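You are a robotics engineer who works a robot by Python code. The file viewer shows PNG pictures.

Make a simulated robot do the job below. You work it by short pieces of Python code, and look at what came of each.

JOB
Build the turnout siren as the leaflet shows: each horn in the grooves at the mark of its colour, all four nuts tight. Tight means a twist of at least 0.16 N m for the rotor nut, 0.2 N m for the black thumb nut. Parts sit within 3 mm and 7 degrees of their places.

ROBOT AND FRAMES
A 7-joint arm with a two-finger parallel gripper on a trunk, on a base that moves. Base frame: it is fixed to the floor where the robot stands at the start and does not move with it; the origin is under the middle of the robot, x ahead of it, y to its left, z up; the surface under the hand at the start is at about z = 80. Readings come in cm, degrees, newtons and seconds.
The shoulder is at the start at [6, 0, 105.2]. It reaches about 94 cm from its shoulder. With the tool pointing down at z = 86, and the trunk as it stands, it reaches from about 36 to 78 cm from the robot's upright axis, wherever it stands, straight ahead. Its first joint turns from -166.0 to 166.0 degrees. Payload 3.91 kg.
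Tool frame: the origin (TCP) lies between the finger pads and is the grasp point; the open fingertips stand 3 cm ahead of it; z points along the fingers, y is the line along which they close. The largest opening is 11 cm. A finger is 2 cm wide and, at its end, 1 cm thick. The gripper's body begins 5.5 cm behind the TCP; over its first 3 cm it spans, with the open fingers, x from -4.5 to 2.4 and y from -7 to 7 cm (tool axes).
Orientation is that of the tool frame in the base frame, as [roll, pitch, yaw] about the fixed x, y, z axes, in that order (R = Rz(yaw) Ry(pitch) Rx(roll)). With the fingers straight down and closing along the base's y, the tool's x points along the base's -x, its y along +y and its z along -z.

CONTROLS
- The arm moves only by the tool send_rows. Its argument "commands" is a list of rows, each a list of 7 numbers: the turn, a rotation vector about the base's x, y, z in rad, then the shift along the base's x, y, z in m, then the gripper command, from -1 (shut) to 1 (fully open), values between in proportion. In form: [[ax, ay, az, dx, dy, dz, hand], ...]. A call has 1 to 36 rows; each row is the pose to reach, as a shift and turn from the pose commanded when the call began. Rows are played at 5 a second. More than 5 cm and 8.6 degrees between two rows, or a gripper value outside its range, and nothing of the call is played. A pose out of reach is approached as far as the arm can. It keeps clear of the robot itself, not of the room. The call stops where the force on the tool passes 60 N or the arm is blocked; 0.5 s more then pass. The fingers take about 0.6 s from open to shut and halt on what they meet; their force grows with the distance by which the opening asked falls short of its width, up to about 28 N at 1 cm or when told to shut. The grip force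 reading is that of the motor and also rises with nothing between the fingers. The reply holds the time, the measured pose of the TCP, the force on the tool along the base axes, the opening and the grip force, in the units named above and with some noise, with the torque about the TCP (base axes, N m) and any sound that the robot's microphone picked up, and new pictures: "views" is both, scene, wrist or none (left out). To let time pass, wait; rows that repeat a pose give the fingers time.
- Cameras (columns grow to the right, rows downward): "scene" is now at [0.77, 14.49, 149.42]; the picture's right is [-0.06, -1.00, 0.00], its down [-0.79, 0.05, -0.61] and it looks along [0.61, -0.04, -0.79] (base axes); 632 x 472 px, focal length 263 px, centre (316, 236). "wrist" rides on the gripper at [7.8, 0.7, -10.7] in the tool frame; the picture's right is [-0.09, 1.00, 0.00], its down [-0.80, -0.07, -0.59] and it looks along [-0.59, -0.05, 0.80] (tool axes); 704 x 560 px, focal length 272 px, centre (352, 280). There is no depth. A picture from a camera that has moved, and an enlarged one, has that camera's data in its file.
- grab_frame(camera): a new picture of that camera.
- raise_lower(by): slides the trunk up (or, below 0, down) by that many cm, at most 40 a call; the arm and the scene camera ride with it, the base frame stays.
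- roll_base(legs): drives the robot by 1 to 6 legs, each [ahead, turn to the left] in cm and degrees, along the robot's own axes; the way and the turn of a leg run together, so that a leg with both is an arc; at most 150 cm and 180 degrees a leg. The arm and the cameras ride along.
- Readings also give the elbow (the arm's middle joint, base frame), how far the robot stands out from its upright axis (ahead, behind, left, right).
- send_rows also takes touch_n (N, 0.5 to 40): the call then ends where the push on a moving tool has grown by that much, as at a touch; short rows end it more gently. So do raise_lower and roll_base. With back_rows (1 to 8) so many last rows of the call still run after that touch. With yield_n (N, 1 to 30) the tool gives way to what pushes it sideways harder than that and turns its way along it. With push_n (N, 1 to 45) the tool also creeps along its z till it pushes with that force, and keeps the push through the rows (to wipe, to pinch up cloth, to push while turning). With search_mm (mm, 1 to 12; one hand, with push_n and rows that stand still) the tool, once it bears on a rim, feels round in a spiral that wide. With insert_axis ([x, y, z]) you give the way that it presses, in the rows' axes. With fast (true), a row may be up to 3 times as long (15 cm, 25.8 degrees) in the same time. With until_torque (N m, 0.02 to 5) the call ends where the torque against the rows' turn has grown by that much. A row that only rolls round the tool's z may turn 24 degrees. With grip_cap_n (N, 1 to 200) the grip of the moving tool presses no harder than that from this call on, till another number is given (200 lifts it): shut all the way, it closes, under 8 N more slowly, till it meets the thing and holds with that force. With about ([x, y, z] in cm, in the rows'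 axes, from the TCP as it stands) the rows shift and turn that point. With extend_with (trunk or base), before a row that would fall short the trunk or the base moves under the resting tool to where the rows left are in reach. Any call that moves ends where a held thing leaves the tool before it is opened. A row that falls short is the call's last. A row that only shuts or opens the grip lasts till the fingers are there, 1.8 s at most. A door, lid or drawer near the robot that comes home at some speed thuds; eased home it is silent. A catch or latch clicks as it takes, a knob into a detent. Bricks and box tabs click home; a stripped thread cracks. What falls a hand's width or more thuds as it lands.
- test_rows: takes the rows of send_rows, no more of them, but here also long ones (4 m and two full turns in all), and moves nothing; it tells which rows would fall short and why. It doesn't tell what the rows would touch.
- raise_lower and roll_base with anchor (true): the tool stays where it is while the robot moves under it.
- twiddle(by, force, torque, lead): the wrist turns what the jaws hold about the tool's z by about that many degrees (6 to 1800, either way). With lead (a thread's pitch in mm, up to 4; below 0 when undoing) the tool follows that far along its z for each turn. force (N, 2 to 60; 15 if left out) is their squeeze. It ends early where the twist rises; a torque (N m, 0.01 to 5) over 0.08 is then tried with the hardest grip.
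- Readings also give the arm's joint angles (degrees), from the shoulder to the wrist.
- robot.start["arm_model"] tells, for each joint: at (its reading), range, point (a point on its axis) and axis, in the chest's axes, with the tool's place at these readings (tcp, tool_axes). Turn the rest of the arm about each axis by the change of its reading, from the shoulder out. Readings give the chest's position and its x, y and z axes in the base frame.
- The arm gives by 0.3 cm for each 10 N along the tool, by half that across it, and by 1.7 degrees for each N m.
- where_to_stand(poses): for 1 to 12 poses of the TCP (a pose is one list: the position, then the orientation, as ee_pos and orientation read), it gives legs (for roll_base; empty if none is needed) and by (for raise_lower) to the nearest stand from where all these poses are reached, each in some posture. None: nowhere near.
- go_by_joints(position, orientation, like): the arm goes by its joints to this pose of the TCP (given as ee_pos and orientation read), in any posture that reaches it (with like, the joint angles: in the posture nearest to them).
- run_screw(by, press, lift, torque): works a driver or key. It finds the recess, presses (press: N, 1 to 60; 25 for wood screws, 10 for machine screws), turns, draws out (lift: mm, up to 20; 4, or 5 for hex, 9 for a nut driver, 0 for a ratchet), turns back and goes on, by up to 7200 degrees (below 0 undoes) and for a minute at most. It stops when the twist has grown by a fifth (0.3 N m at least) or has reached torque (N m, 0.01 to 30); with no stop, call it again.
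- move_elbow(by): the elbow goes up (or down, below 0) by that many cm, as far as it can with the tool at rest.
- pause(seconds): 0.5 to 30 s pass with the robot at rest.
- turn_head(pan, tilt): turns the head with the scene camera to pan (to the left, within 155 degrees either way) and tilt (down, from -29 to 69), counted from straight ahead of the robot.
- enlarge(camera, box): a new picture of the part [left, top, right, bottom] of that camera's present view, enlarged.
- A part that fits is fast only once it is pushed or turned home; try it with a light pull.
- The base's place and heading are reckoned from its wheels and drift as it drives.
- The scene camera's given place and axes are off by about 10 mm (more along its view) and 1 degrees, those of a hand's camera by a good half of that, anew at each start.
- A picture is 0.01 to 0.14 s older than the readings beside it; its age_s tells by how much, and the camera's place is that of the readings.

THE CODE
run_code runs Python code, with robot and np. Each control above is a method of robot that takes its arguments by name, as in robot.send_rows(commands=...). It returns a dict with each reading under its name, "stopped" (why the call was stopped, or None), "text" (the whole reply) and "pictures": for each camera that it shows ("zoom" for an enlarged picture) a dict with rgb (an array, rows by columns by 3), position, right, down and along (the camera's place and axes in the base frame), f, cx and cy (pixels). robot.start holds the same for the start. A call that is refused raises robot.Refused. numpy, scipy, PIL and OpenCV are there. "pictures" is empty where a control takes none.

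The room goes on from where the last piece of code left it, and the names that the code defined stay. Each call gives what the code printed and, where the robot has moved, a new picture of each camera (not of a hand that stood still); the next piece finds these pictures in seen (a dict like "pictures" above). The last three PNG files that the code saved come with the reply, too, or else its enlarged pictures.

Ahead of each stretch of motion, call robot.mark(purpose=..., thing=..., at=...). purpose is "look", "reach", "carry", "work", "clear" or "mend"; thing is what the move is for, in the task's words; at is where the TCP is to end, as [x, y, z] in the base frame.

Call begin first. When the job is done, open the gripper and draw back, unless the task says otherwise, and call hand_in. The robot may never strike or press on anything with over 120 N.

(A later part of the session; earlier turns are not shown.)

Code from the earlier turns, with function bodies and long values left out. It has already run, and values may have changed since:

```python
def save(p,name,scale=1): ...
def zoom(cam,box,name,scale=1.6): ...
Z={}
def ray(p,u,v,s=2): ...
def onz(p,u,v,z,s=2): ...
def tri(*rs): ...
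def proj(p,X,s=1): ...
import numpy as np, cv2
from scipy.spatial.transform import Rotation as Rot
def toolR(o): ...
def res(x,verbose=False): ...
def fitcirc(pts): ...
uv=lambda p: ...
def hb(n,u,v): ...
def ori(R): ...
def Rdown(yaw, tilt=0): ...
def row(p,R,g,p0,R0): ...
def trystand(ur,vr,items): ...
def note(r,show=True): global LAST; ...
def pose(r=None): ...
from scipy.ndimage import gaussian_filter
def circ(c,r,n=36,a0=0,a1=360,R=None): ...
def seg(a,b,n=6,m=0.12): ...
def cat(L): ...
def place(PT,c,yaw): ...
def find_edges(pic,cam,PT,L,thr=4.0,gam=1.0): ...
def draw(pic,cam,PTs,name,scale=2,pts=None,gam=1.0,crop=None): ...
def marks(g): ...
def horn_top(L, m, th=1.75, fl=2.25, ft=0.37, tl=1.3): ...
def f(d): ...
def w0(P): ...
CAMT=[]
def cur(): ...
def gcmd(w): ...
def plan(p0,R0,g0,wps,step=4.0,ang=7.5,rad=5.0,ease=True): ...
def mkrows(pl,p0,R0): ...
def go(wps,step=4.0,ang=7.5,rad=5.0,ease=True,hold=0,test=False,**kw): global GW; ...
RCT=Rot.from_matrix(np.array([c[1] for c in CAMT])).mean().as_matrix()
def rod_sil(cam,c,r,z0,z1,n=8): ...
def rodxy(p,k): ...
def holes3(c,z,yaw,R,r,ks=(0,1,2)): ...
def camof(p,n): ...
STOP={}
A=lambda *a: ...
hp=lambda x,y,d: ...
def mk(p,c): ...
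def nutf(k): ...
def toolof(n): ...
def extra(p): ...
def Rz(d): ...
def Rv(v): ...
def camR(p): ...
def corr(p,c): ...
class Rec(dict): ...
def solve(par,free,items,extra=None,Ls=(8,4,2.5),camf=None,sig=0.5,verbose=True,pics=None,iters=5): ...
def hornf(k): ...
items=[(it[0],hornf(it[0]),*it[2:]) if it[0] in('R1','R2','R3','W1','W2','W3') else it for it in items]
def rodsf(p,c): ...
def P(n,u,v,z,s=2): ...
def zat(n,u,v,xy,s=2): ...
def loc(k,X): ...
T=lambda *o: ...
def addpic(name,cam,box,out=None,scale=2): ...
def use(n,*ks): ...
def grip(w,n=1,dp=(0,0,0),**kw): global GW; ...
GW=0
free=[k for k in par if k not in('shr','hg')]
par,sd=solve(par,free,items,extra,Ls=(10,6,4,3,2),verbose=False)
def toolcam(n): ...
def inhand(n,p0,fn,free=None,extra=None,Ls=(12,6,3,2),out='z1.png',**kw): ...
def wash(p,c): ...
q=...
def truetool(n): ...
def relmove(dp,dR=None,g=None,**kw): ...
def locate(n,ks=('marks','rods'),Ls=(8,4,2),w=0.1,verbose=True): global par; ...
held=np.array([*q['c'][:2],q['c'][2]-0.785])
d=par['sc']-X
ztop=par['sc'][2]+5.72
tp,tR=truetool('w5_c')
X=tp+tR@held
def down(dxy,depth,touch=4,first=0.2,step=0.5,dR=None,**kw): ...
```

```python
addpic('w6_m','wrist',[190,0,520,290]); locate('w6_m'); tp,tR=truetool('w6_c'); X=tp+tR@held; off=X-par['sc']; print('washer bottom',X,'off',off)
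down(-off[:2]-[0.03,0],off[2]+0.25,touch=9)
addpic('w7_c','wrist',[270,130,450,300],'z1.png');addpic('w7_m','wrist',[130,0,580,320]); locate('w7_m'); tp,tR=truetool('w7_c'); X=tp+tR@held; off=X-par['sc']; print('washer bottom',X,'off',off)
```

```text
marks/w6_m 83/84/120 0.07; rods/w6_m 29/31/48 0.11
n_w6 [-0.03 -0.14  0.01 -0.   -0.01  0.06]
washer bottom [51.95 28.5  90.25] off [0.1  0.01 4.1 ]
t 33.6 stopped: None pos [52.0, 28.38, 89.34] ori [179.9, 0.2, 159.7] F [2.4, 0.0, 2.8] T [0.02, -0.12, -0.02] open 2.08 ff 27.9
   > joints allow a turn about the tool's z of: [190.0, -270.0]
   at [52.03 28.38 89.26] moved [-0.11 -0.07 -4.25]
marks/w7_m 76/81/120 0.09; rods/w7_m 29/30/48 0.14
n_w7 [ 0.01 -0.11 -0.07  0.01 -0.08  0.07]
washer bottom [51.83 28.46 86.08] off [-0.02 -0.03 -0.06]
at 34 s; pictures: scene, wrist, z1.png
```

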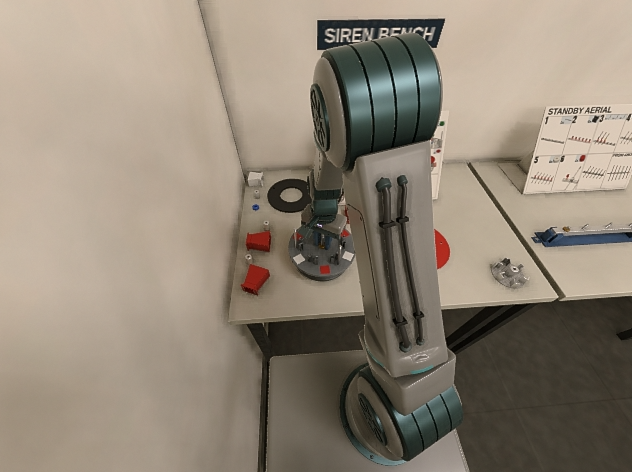

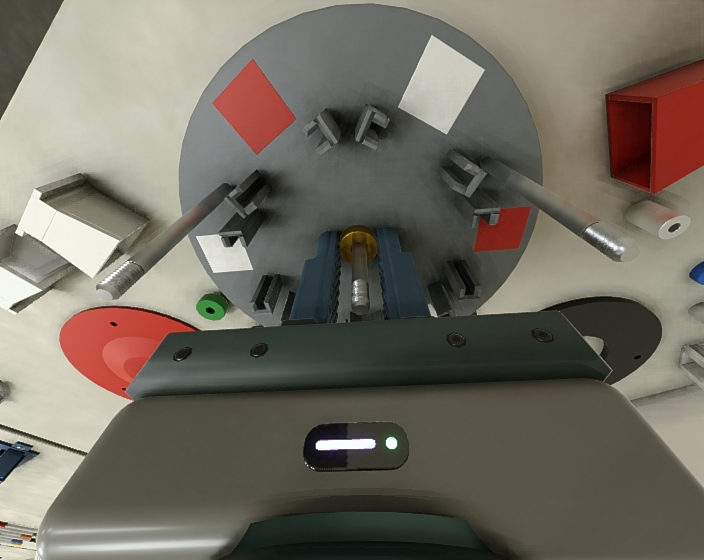

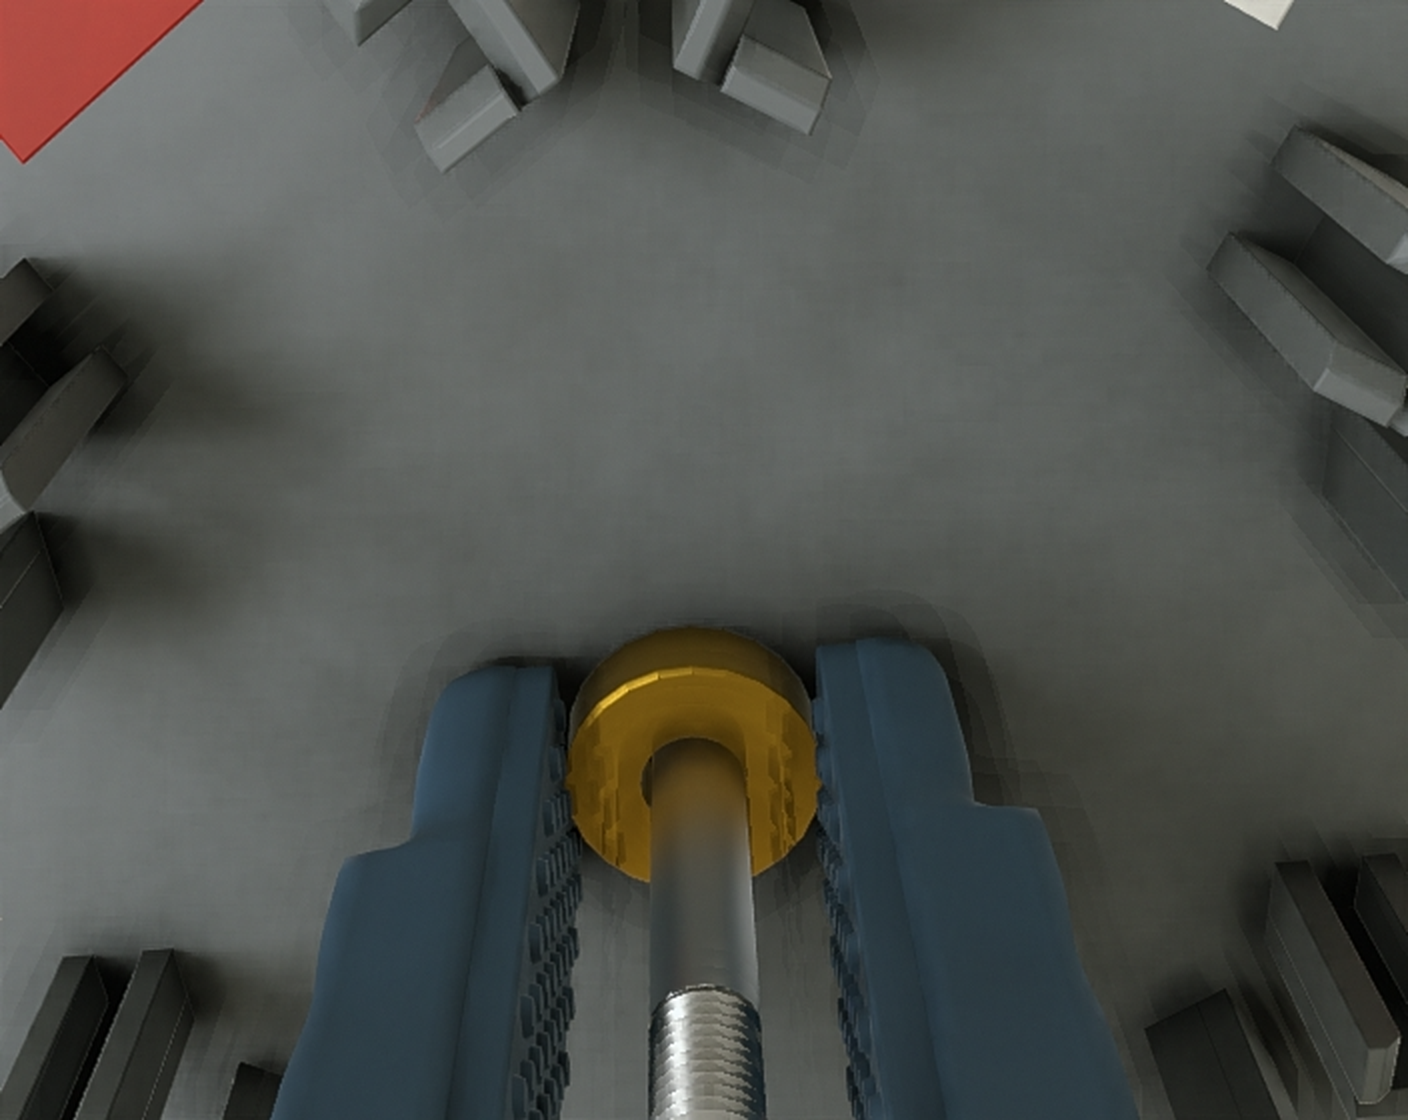

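```python
addpic('w7_t','wrist',[310,250,410,330],'z1.png'); addpic('w7_rc','wrist',[550,195,660,280],'z2.png'); addpic('w7_p','wrist',[280,90,410,170],'z3.png')
from scipy.signal import find_peaks
def threadprof(n,xy,r,z0,z1):
    c=camof(par,n); d=c['position'][:2]-xy; a0=np.arctan2(d[1],d[0]); zs=np.arange(z0,z1,0.005); im=Z[n]['rgb'].astype(np.float32).mean(2); pr=0
    for da in (-0.5,-0.3,-0.1,0.1,0.3,0.5):
        Pp=np.c_[np.full(len(zs),xy[0]+r*np.cos(a0+da)),np.full(len(zs),xy[1]+r*np.sin(a0+da)),zs]; u=proj(c,Pp)-0.5
        pr=pr+cv2.remap(im,u[None,:,0].astype(np.float32),u[None,:,1].astype(np.float32),cv2.INTER_LINEAR)[0]/6
    pr=gaussian_filter(pr,2); k,_=find_peaks(-pr,prominence=4); print(n,'minima',zs[k].round(2),np.diff(zs[k]).round(3))
threadprof('w7_t',par['sc'][:2],0.4,89.8,92.2); threadprof('w7_rc',rodxy(par,1),0.3,92.8,95)
```

```text
w7_t minima [90.38 90.52 90.63 90.76 90.89 91.01 91.14 91.27 91.39 91.52 91.65 91.76] [0.14 0.11 0.13 0.13 0.12 0.13 0.12 0.12 0.12 0.13 0.12]
w7_rc minima [93.62 93.72 93.82 93.92 94.02 94.13 94.23 94.32 94.42 94.52 94.62 94.7  94.86] [0.1  0.1  0.1  0.1  0.1  0.1  0.1  0.1  0.1  0.1  0.07 0.17]
at 34 s; pictures: z1.png, z2.png, z3.png
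```

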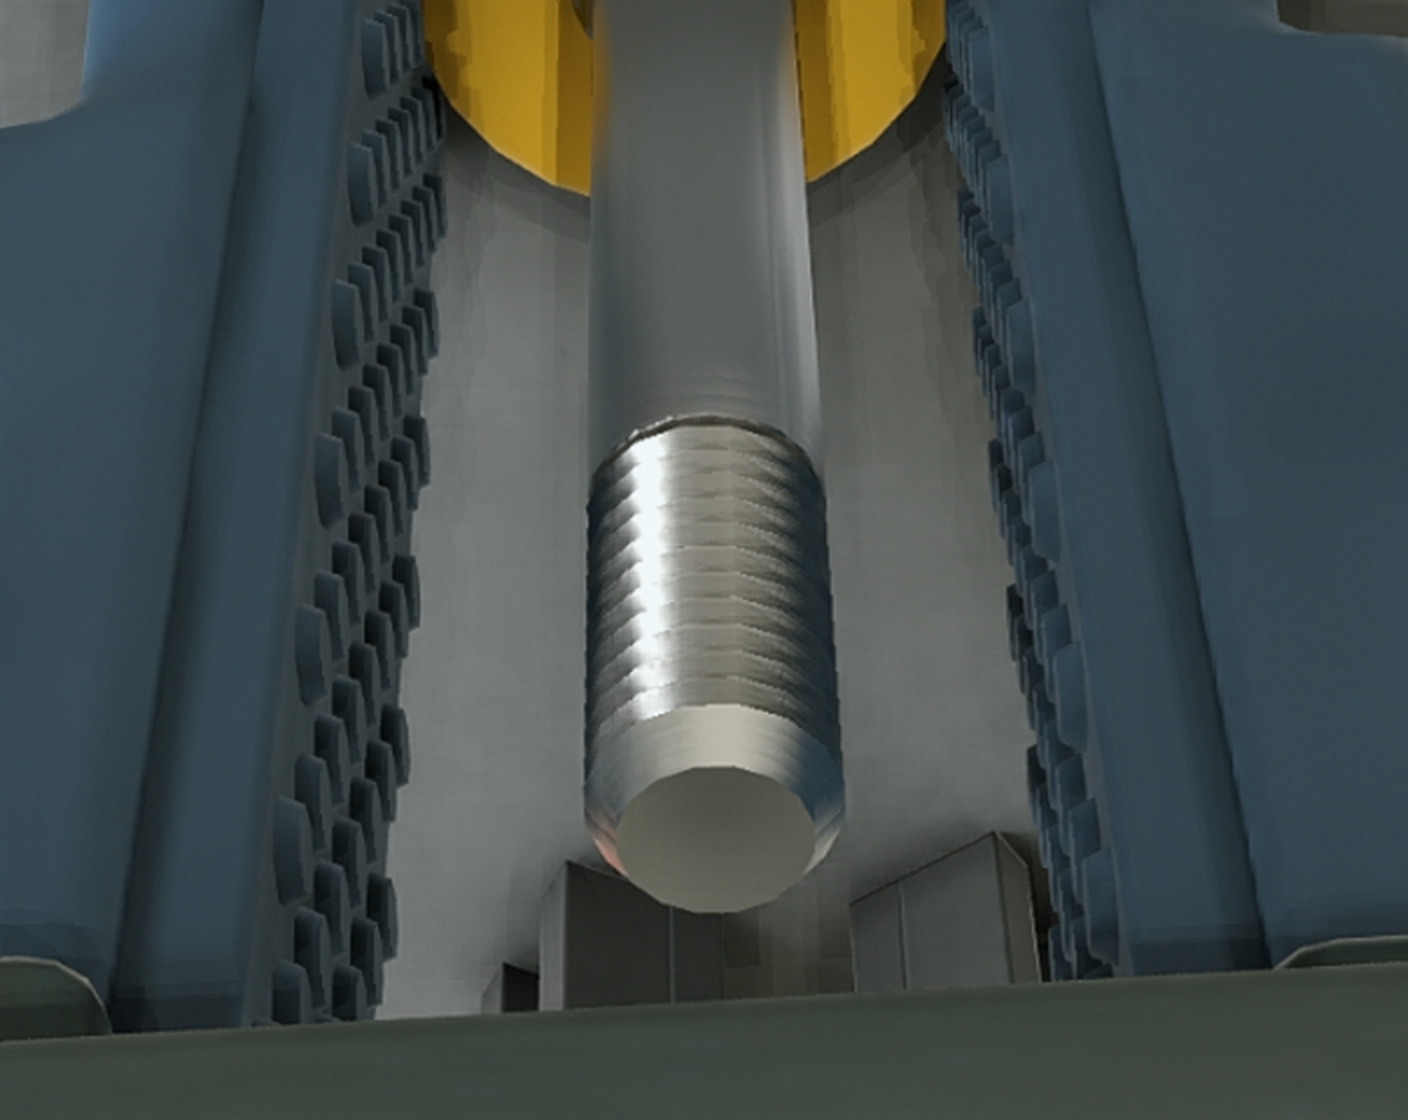

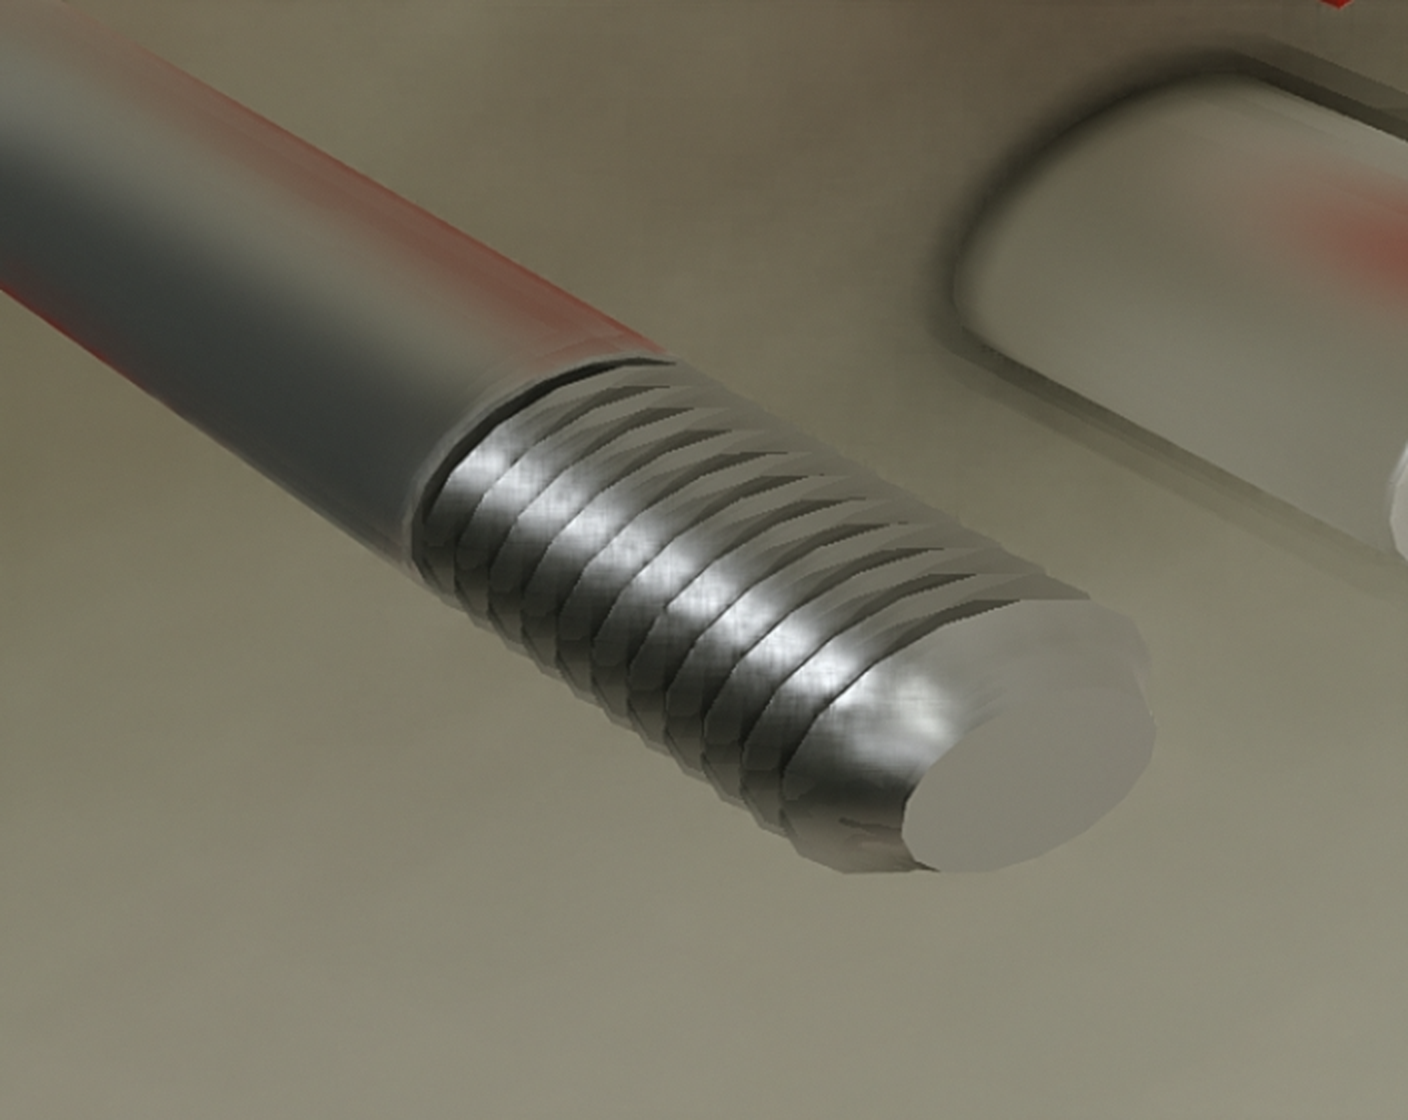

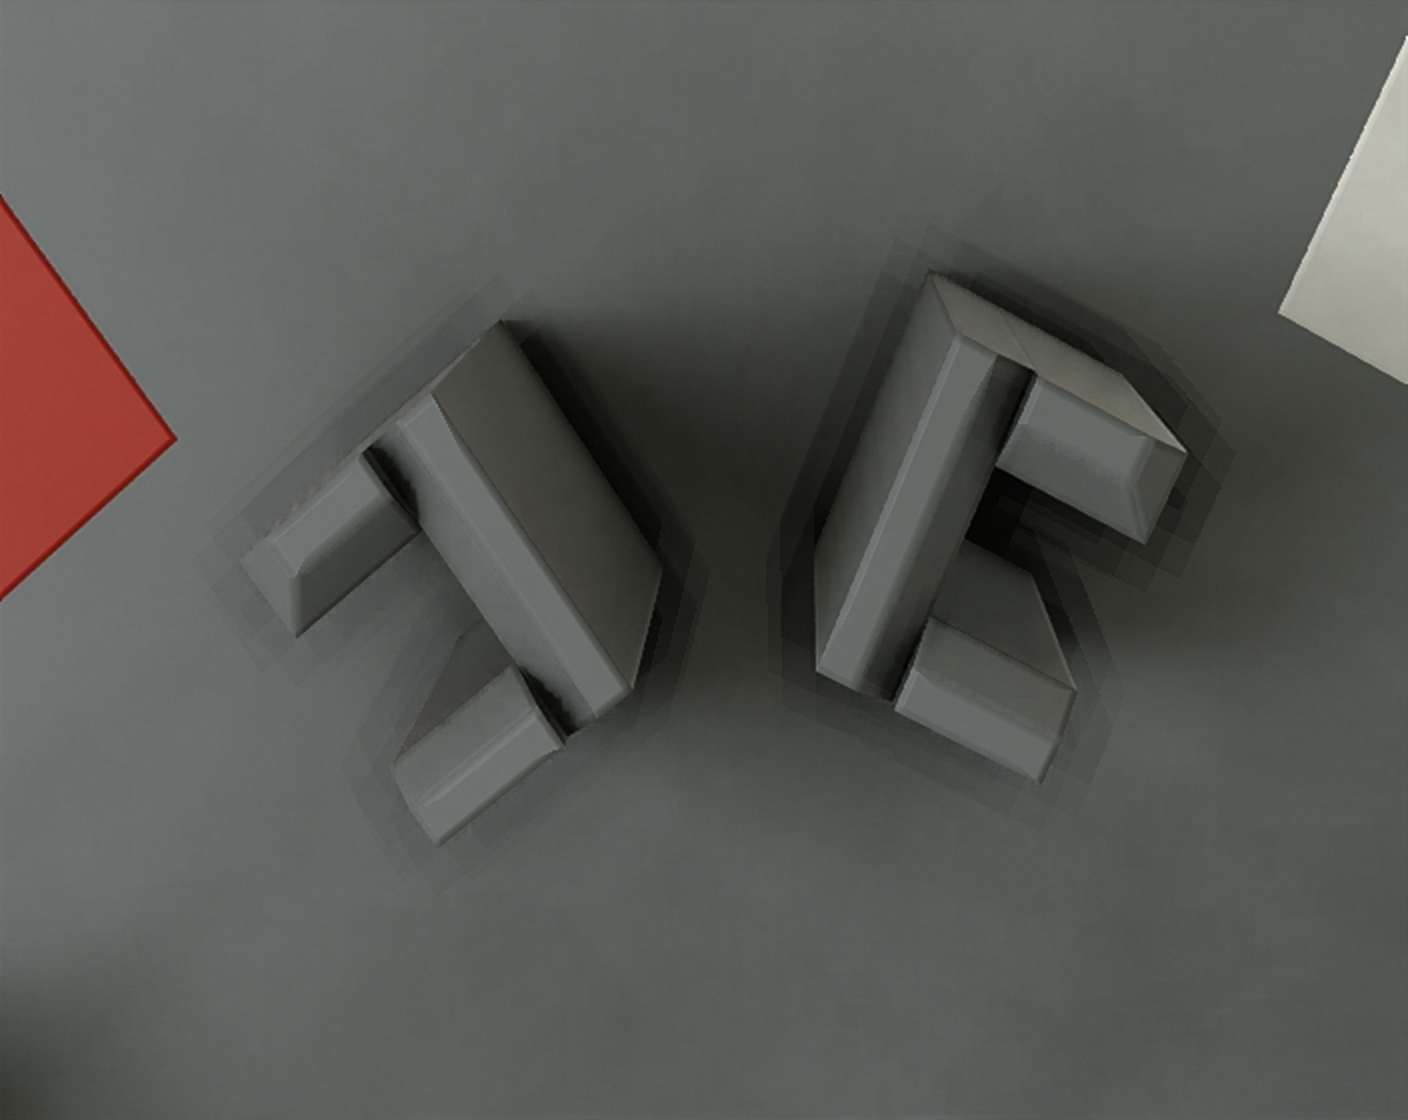

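```python
T=lambda *o:tri(*[ray(camof(par,n),u,v) for n,u,v in o])
hub=T(('w_rotor',604,661),('s2_rotor',692,455))[0]; print(hub)
p,R=cur()
robot.mark(purpose='clear',thing='brass washer',at=[float(p[0]),float(p[1]),100.5])
grip(3.3)
robot.mark(purpose='reach',thing='rotor',at=[float(hub[0]),float(hub[1]),85.0])
go([(p+[0,0,13.5],R,3.3,4),([hub[0],hub[1]+3,100],Rdown(-10),3.6,7),([hub[0],hub[1],91],Rdown(-10),3.6)],step=4.5)
addpic('w8_r','wrist',[260,130,460,300],'z1.png'); addpic('s8_b','scene',[285,205,365,285],'z2.png')
```

```text
[ 51.76 -27.67  83.41]
t 34.2 stopped: None pos [51.8, 28.43, 89.2] ori [-179.9, -0.2, 159.6] F [-0.6, 0.3, 1.6] T [0.04, -0.02, 0.03] open 3.28 ff 0.0
   > mean force: [0.46, -0.04, 1.58]
   > joints allow a turn about the tool's z of: [190.0, -270.0]
t 38.5 stopped: None pos [51.84, -27.93, 90.78] ori [-179.8, 0.0, 169.8] F [-0.3, 0.1, 0.5] T [0.03, 0.0, 0.0] open 3.51 ff 0.1
   > joints allow a turn about the tool's z of: [250.0, -170.0]
   at [ 51.89 -27.95  90.83] err [ 0.12 -0.28 -0.17] rot err [-0.16 -0.03 -0.05] j [40.2, 43.6, -24.3, 89.5, 21.0, 51.2, -51.7] rows 19
at 38 s; pictures: scene, wrist, z1.png, z2.png
```

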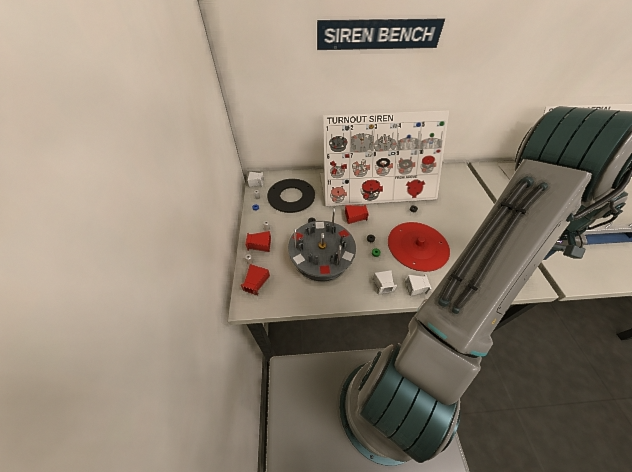

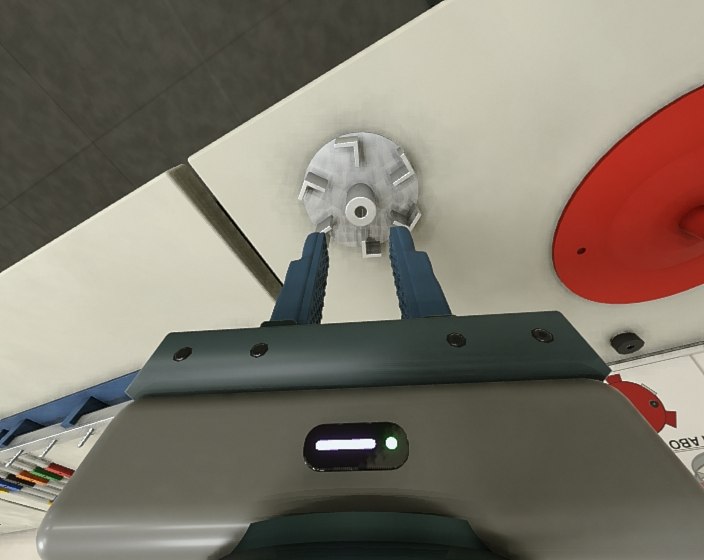

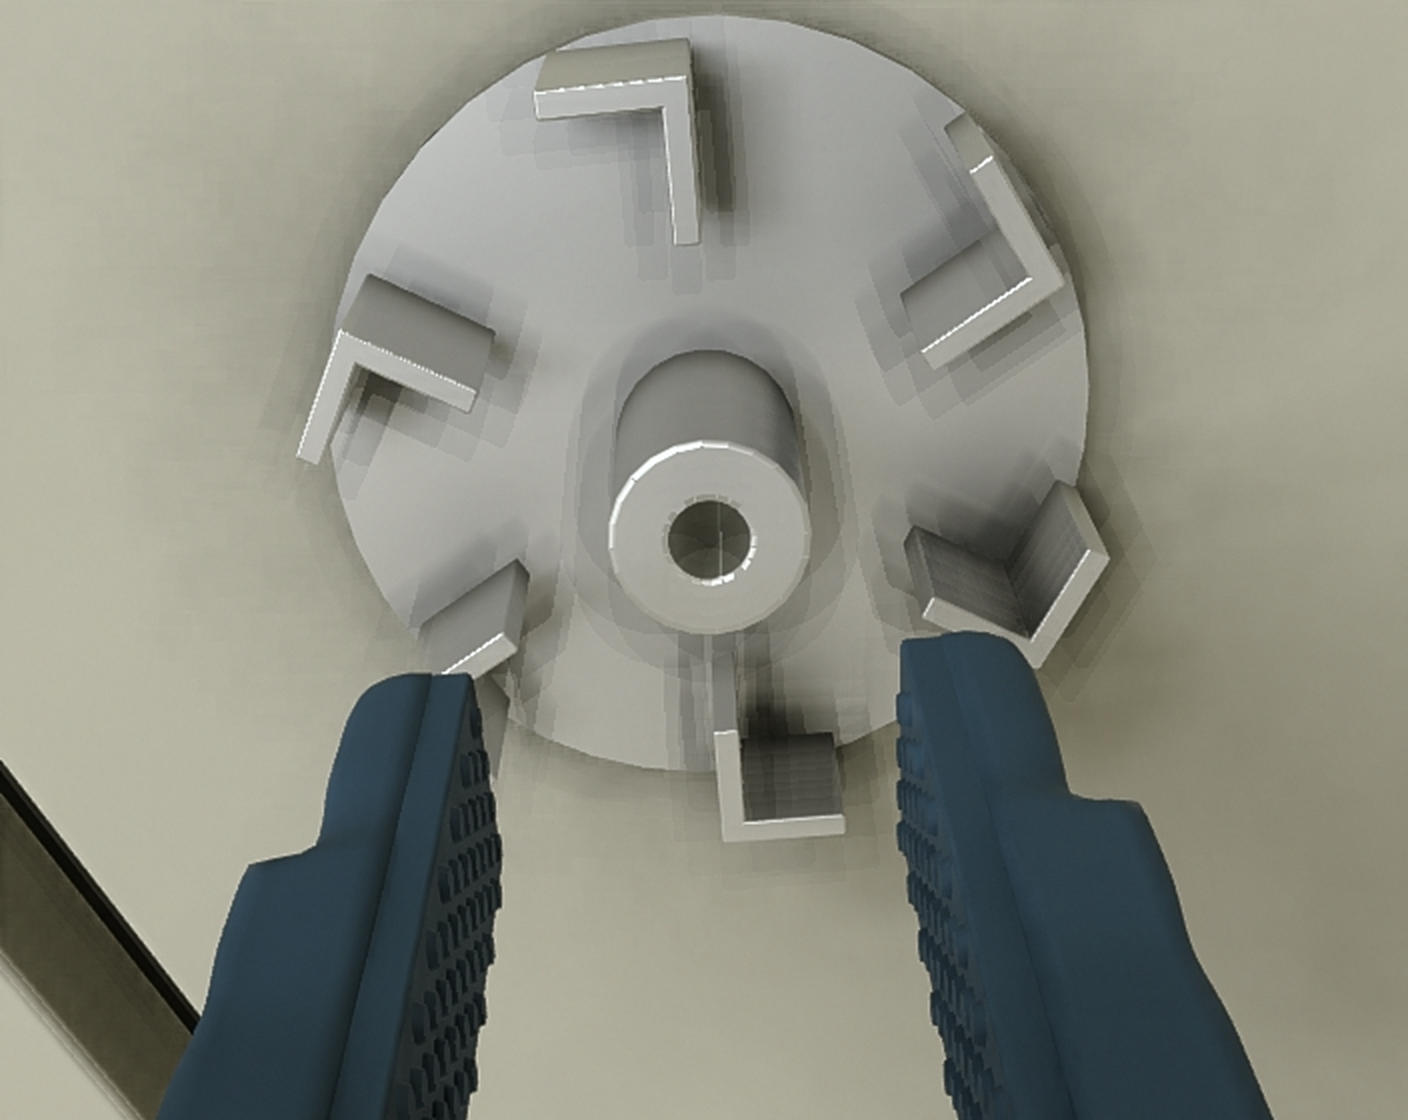

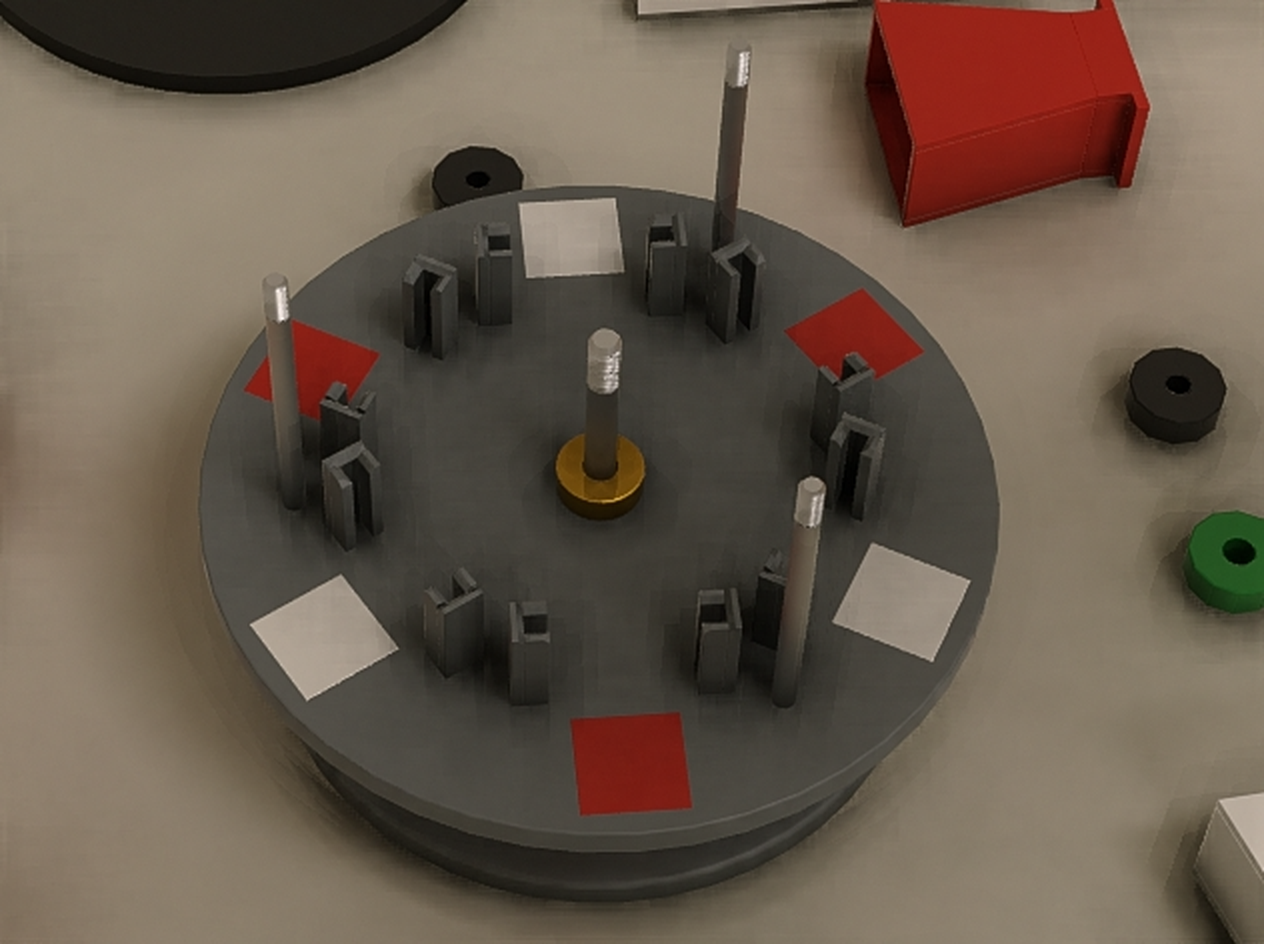

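```python
addpic('w8_l','wrist',[520,70,704,370])
par['hub']=hub.copy(); par['hubg']=A(0.44,1.1,4.4,3.1)
def rotorf(p,c):
    d=p['hub'][:2]-c['position'][:2]; a=np.degrees(np.arctan2(d[1],d[0]))
    return cat([circ(p['hub'],p['hubg'][0],16),circ(p['hub'],p['hubg'][1],14,a-70,a+70),circ(p['hub']-[0,0,p['hubg'][3]],p['hubg'][2],36)])
items.append(('rotor',rotorf,['w_rotor','w1_rotor','s2_rotor','w8_r']))
use('w8_l','lid','lidh','blk1'); use('w5_m','marks','rods');use('w7_m','marks','rods','green');use('s8_b','marks','rods','blk2','blk3','R1')
_extra0=extra
def extra(p):
    r=[p['cs']/[.7,.7,1.2,.8,.8,.8],p['cw']/[.4,.4,.7,.5,.5,.5],p['d0']/[1,1,1]]
    for k in list(p.keys()):
        if k.startswith('n_'): r.append(p[k]/[.07,.07,.07,.08,.08,.08])
    w,a,b,c,d,zt,ins=p['fg']
    def add(n,tn,P,u,v,sig,s=2):
        tp,tR=toolof(tn); cam=corr(Z[n],p['cs'] if n[0] in 'sS' else p['cw']); r.append((proj(cam,tp+tR@np.array(P),s)-[u,v])/sig)
    h=5.505+ins;h2=2.26+ins
    for P,u,v in [((w,-h,zt),840,807),((-w,-h,zt),810,742),((w,h,zt),244,833),((a,c,d),411,446),((a,b,d),538,441),((a,-c,d),974,424)]: add('s_fing','W0',P,u,v,8)
    for P,u,v in [((w,-h,zt),261,438),((-w,-h,zt),297,549),((w,h,zt),1059,378),((-w,h,zt),1041,497),((a,-b,d),258,892),((a,b,d),1051,851)]: add('w_fing','W0',P,u,v,2)
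    add('W0','W0',(a,-c,d),182.5,353.5,1.5,1);add('W0','W0',(a,c,d),542.5,335.5,1.5,1)
    add('w2_gold','W2',(w,-h2,zt),609,786,3);add('w2_gold','W2',(w,h2,zt),1023,755,3)
    r.append([(zt-3)/0.05,ins/0.1])
    return np.concatenate(r)
par,_=solve(par,['hub','hubg','n_w8'],[items[-1]],lambda p:p['n_w8']/0.07,Ls=(12,6,3),verbose=False)
free=[k for k in par if k not in('shr','hg')]
par,sd=solve(par,free,items,extra,Ls=(8,4,3,2),verbose=False)
for k in par:
    if k in('cs','cw','sc','syaw','rod','mk','hz','gold','nz','fg','hub','hubg') or k.startswith('n_'): print(k,np.round(par[k],3).tolist(),'+-',sd[k])
c=camof(par,'w8_r'); draw(Z['w8_r'],c,[rotorf(par,c)],'z1.png',1.5)
print(np.mean([c[0] for c in CAMT],0),np.std([c[0] for c in CAMT],0),Rot.from_matrix(np.array([c[1]@RCT.T for c in CAMT])).as_rotvec().mean(0)*57.3)
```

```text
cs [0.825, -0.587, 1.096, 0.296, 0.661, 0.197] +- [0.06 0.05 0.12 0.02 0.04 0.05]
cw [-0.286, 0.255, -0.241, 0.094, -0.282, -0.309] +- [0.01 0.04 0.1  0.03 0.05 0.05]
sc [51.922, 28.491, 86.121] +- [0.06 0.03 0.1 ]
syaw [10.283] +- [0.06]
mk [6.8, 9.401, 1.301] +- [0.01 0.01 0.  ]
rod [7.605, -29.968, 0.297] +- [0.01 0.02 0.  ]
hz [83.504] +- [0.1]
gold [72.954, 5.988, 80.682] +- [0.06 0.03 0.1 ]
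nz [81.328] +- [0.1]
fg [0.949, 2.307, 2.526, 4.605, -6.419, 3.003, 0.098] +- [0.02 0.09 0.04 0.07 0.11 0.05 0.03]
n_w1 [0.075, -0.018, -0.02, -0.039, 0.045, -0.047] +- [0.03 0.03 0.03 0.03 0.03 0.03]
n_w2 [-0.034, 0.07, -0.064, -0.05, 0.07, 0.047] +- [0.04 0.03 0.03 0.07 0.05 0.04]
n_w0 [-0.087, -0.051, -0.003, -0.008, 0.05, 0.044] +- [0.03 0.03 0.03 0.03 0.03 0.03]
n_w3 [0.012, 0.027, 0.039, 0.087, -0.01, -0.088] +- [0.03 0.03 0.03 0.06 0.05 0.03]
n_w4 [0.115, 0.088, -0.028, 0.029, -0.06, -0.091] +- [0.03 0.03 0.03 0.04 0.03 0.03]
n_w5 [-0.036, -0.034, -0.017, -0.049, -0.031, 0.079] +- [0.03 0.03 0.03 0.04 0.05 0.03]
n_w6 [-0.0, -0.0, 0.0, -0.0, -0.0, 0.0] +- [0.07 0.07 0.07 0.08 0.08 0.08]
n_w7 [0.037, -0.064, -0.066, 0.021, -0.09, 0.03] +- [0.03 0.03 0.03 0.04 0.04 0.03]
n_w8 [0.037, -0.029, 0.115, 0.021, -0.038, -0.011] +- [0.04 0.04 0.04 0.05 0.04 0.03]
hub [51.802, -27.702, 83.312] +- [0.07 0.05 0.1 ]
hubg [0.443, 1.09, 4.595, 3.111] +- [0.   0.   0.01 0.01]
[  7.75   0.8  -10.64] [0.06 0.11 0.07] [-0.07 -0.07 -0.06]
at 38 s; pictures: z1.png
```

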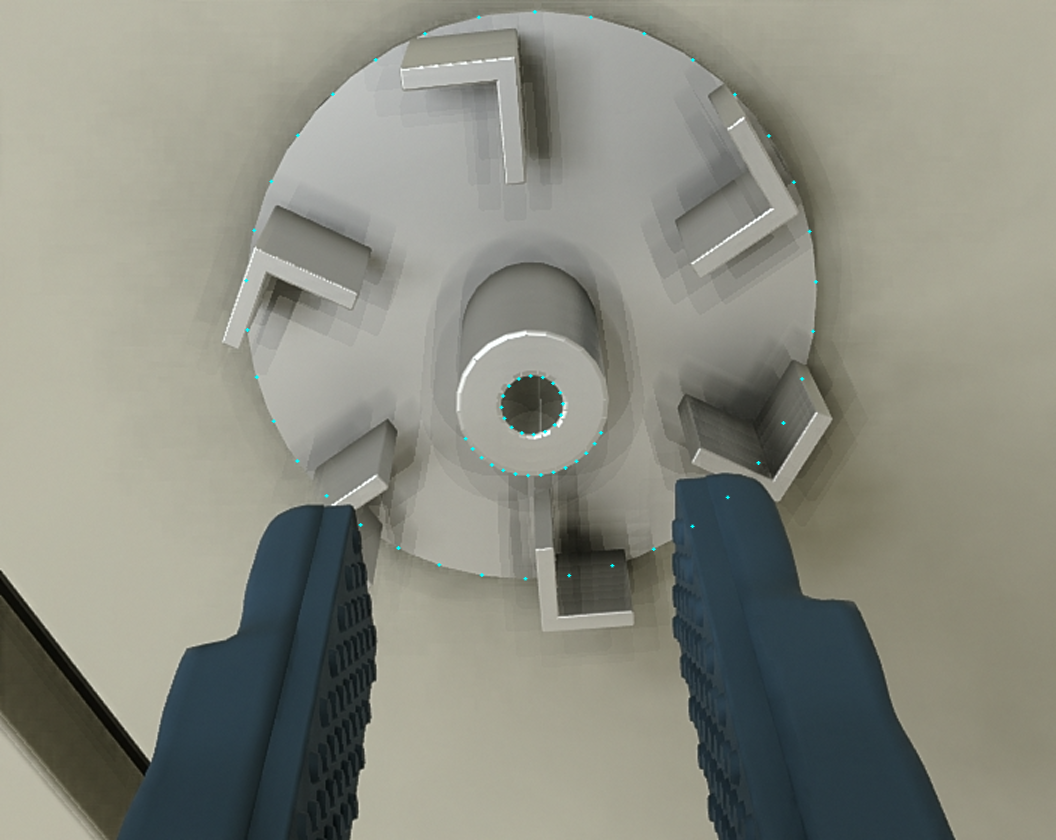

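```python
tp,tR=truetool('w8_r'); hub=par['hub']; d=np.array([hub[0],hub[1],84.8])-tp; print(d)
p,R=cur()
robot.mark(purpose='reach',thing='rotor',at=[float(hub[0]),float(hub[1]),84.8])
go([(p+[d[0],d[1],-3],Rdown(-10),3.3),(p+d,Rdown(-10),3.2)],step=2.2,rad=1)
grip(0)
addpic('w9_r','wrist',[245,120,475,320],'z1.png',1.5)
```

```text
[-0.13  0.23 -5.92]
t 39.8 stopped: None pos [51.72, -27.72, 84.97] ori [180.0, 0.0, 169.9] F [0.0, 0.5, -0.3] T [-0.01, -0.01, 0.01] open 3.24 ff 0.0
   > joints allow a turn about the tool's z of: [250.0, -180.0]
   at [ 51.76 -27.7   84.94] err [0.   0.02 0.02] rot err [ 0.29  0.03 -0.04] j [41.9, 48.7, -21.7, 90.6, 23.0, 45.3, -53.2] rows 5
t 40.4 stopped: None pos [51.74, -27.74, 84.96] ori [180.0, 0.0, 169.9] F [0.2, -0.5, 0.1] T [-0.01, -0.01, 0.07] open 2.04 ff 27.7
   > mean force: [-0.18, 0.32, 0.63]
   > joints allow a turn about the tool's z of: [250.0, -180.0]
at 40 s; pictures: scene, wrist, z1.png
```

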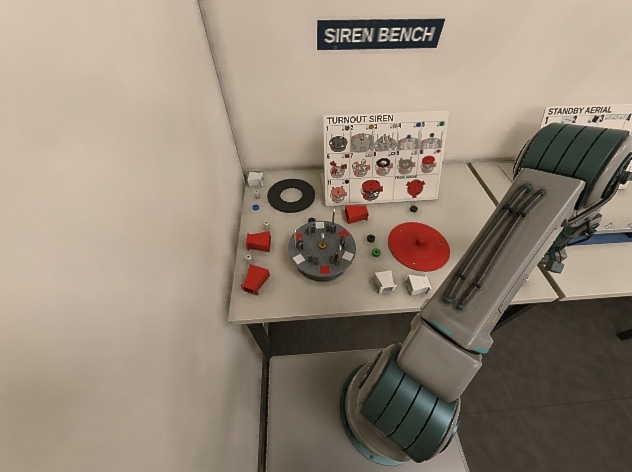

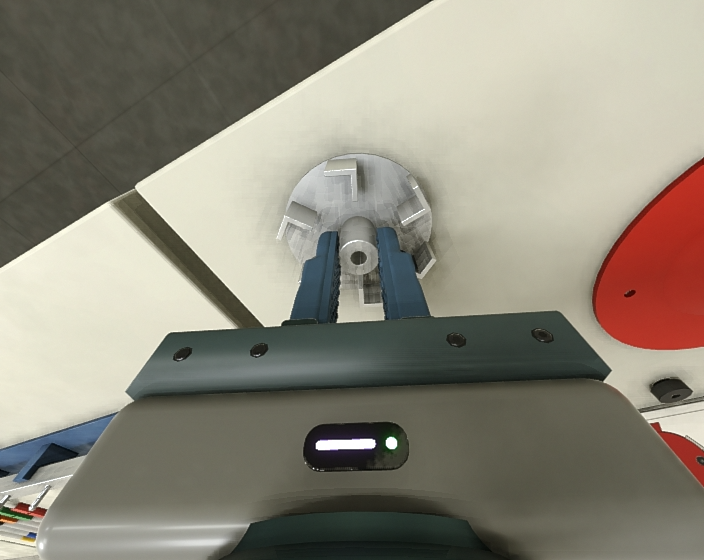

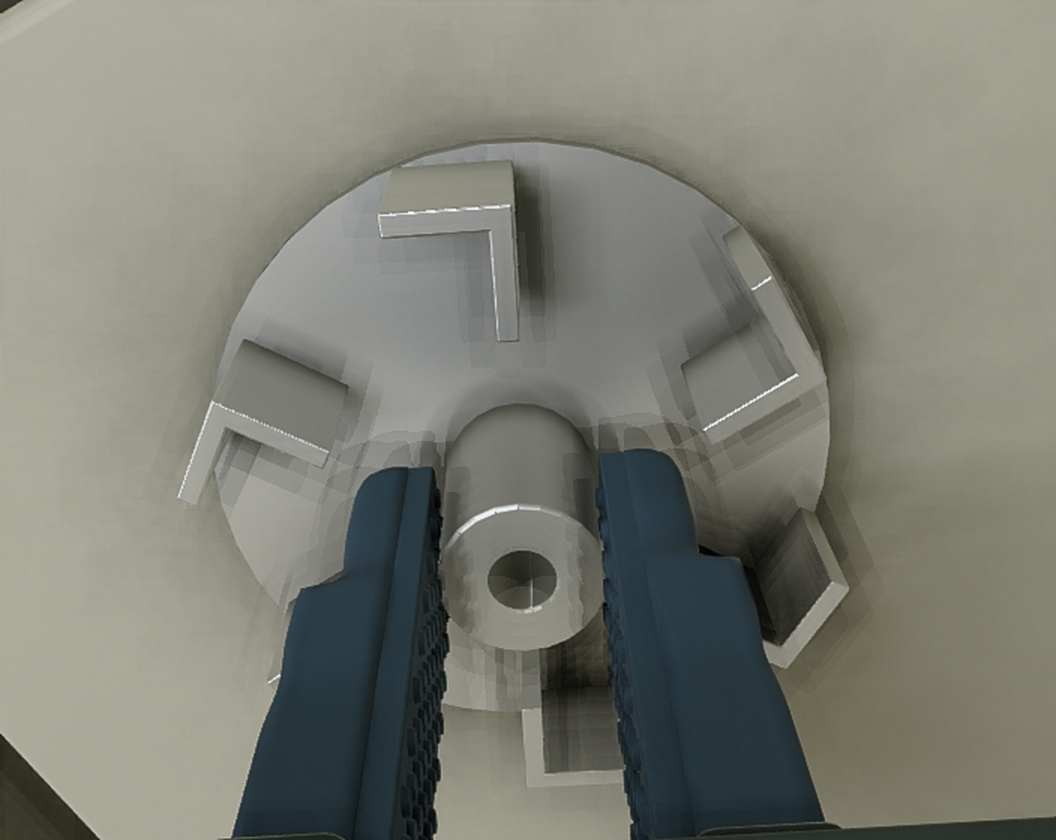

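```python
sc=par['sc']; p,R=cur()
robot.mark(purpose='carry',thing='rotor onto the centre shaft',at=[float(sc[0]),float(sc[1]),92.0])
go([(p+[0,1,18],R,0,9),([sc[0],sc[1]-0.5,103.5],Rdown(-20),0,3),([sc[0],sc[1],98.3],Rdown(-20),0)],step=4.3)
addpic('w10_r','wrist',[245,120,475,320]);addpic('w10_m','wrist',[190,20,530,300],'z2.png')
locate('w10_m')
def roth(p,c):
    R=Rv([*p['t'],0]); return cat([circ(p['c'],0.443,16,R=R),circ(p['c'],1.09,14,-60,60,R=R),circ(p['c']-R[:,2]*3.11,4.595,40,80,280,R=R),circ(p['c']-R[:,2]*3.11,1.1,10,130,230,R=R)])
q=inhand('w10_r',dict(c=A(0,0,-1.6),t=A(0,0)),roth,None,lambda p:p['t']/2.0)
held=q['c']-Rv([*q['t'],0])[:,2]*3.4
tp,tR=truetool('w10_r'); X=tp+tR@held; print('rotor bottom',X,'off',X-par['sc'],'axis',(tR@Rv([*q['t'],0]))[:,2]*57.3)
```

```text
t 44.9 stopped: None pos [51.83, 28.47, 98.22] ori [-179.9, -0.1, 160.0] F [-0.1, -0.2, -1.7] T [0.0, 0.01, -0.02] open 2.0 ff 28.3
   > joints allow a turn about the tool's z of: [190.0, -270.0]
   at [51.87 28.48 98.29] err [-0.05 -0.01 -0.01] rot err [ 0.04 -0.05  0.22] j [-23.3, 16.7, -14.1, 118.3, 5.5, 45.7, 35.8] rows 20
marks/w10_m 83/84/120 0.08; rods/w10_m 28/34/48 0.18
n_w10 [ 0.03 -0.08  0.03 -0.05 -0.02  0.02]
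h/w10_r 72/74/80 0.11
c [-0.001, -0.003, -1.487] +- [0.01 0.   0.01]
t [-0.151, -0.15] +- [0.06 0.13]
rotor bottom [51.86 28.5  93.34] off [-0.06  0.01  7.22] axis [-0.19  0.18 57.3 ]
at 45 s; pictures: scene, wrist, z2.png, z1.png
```

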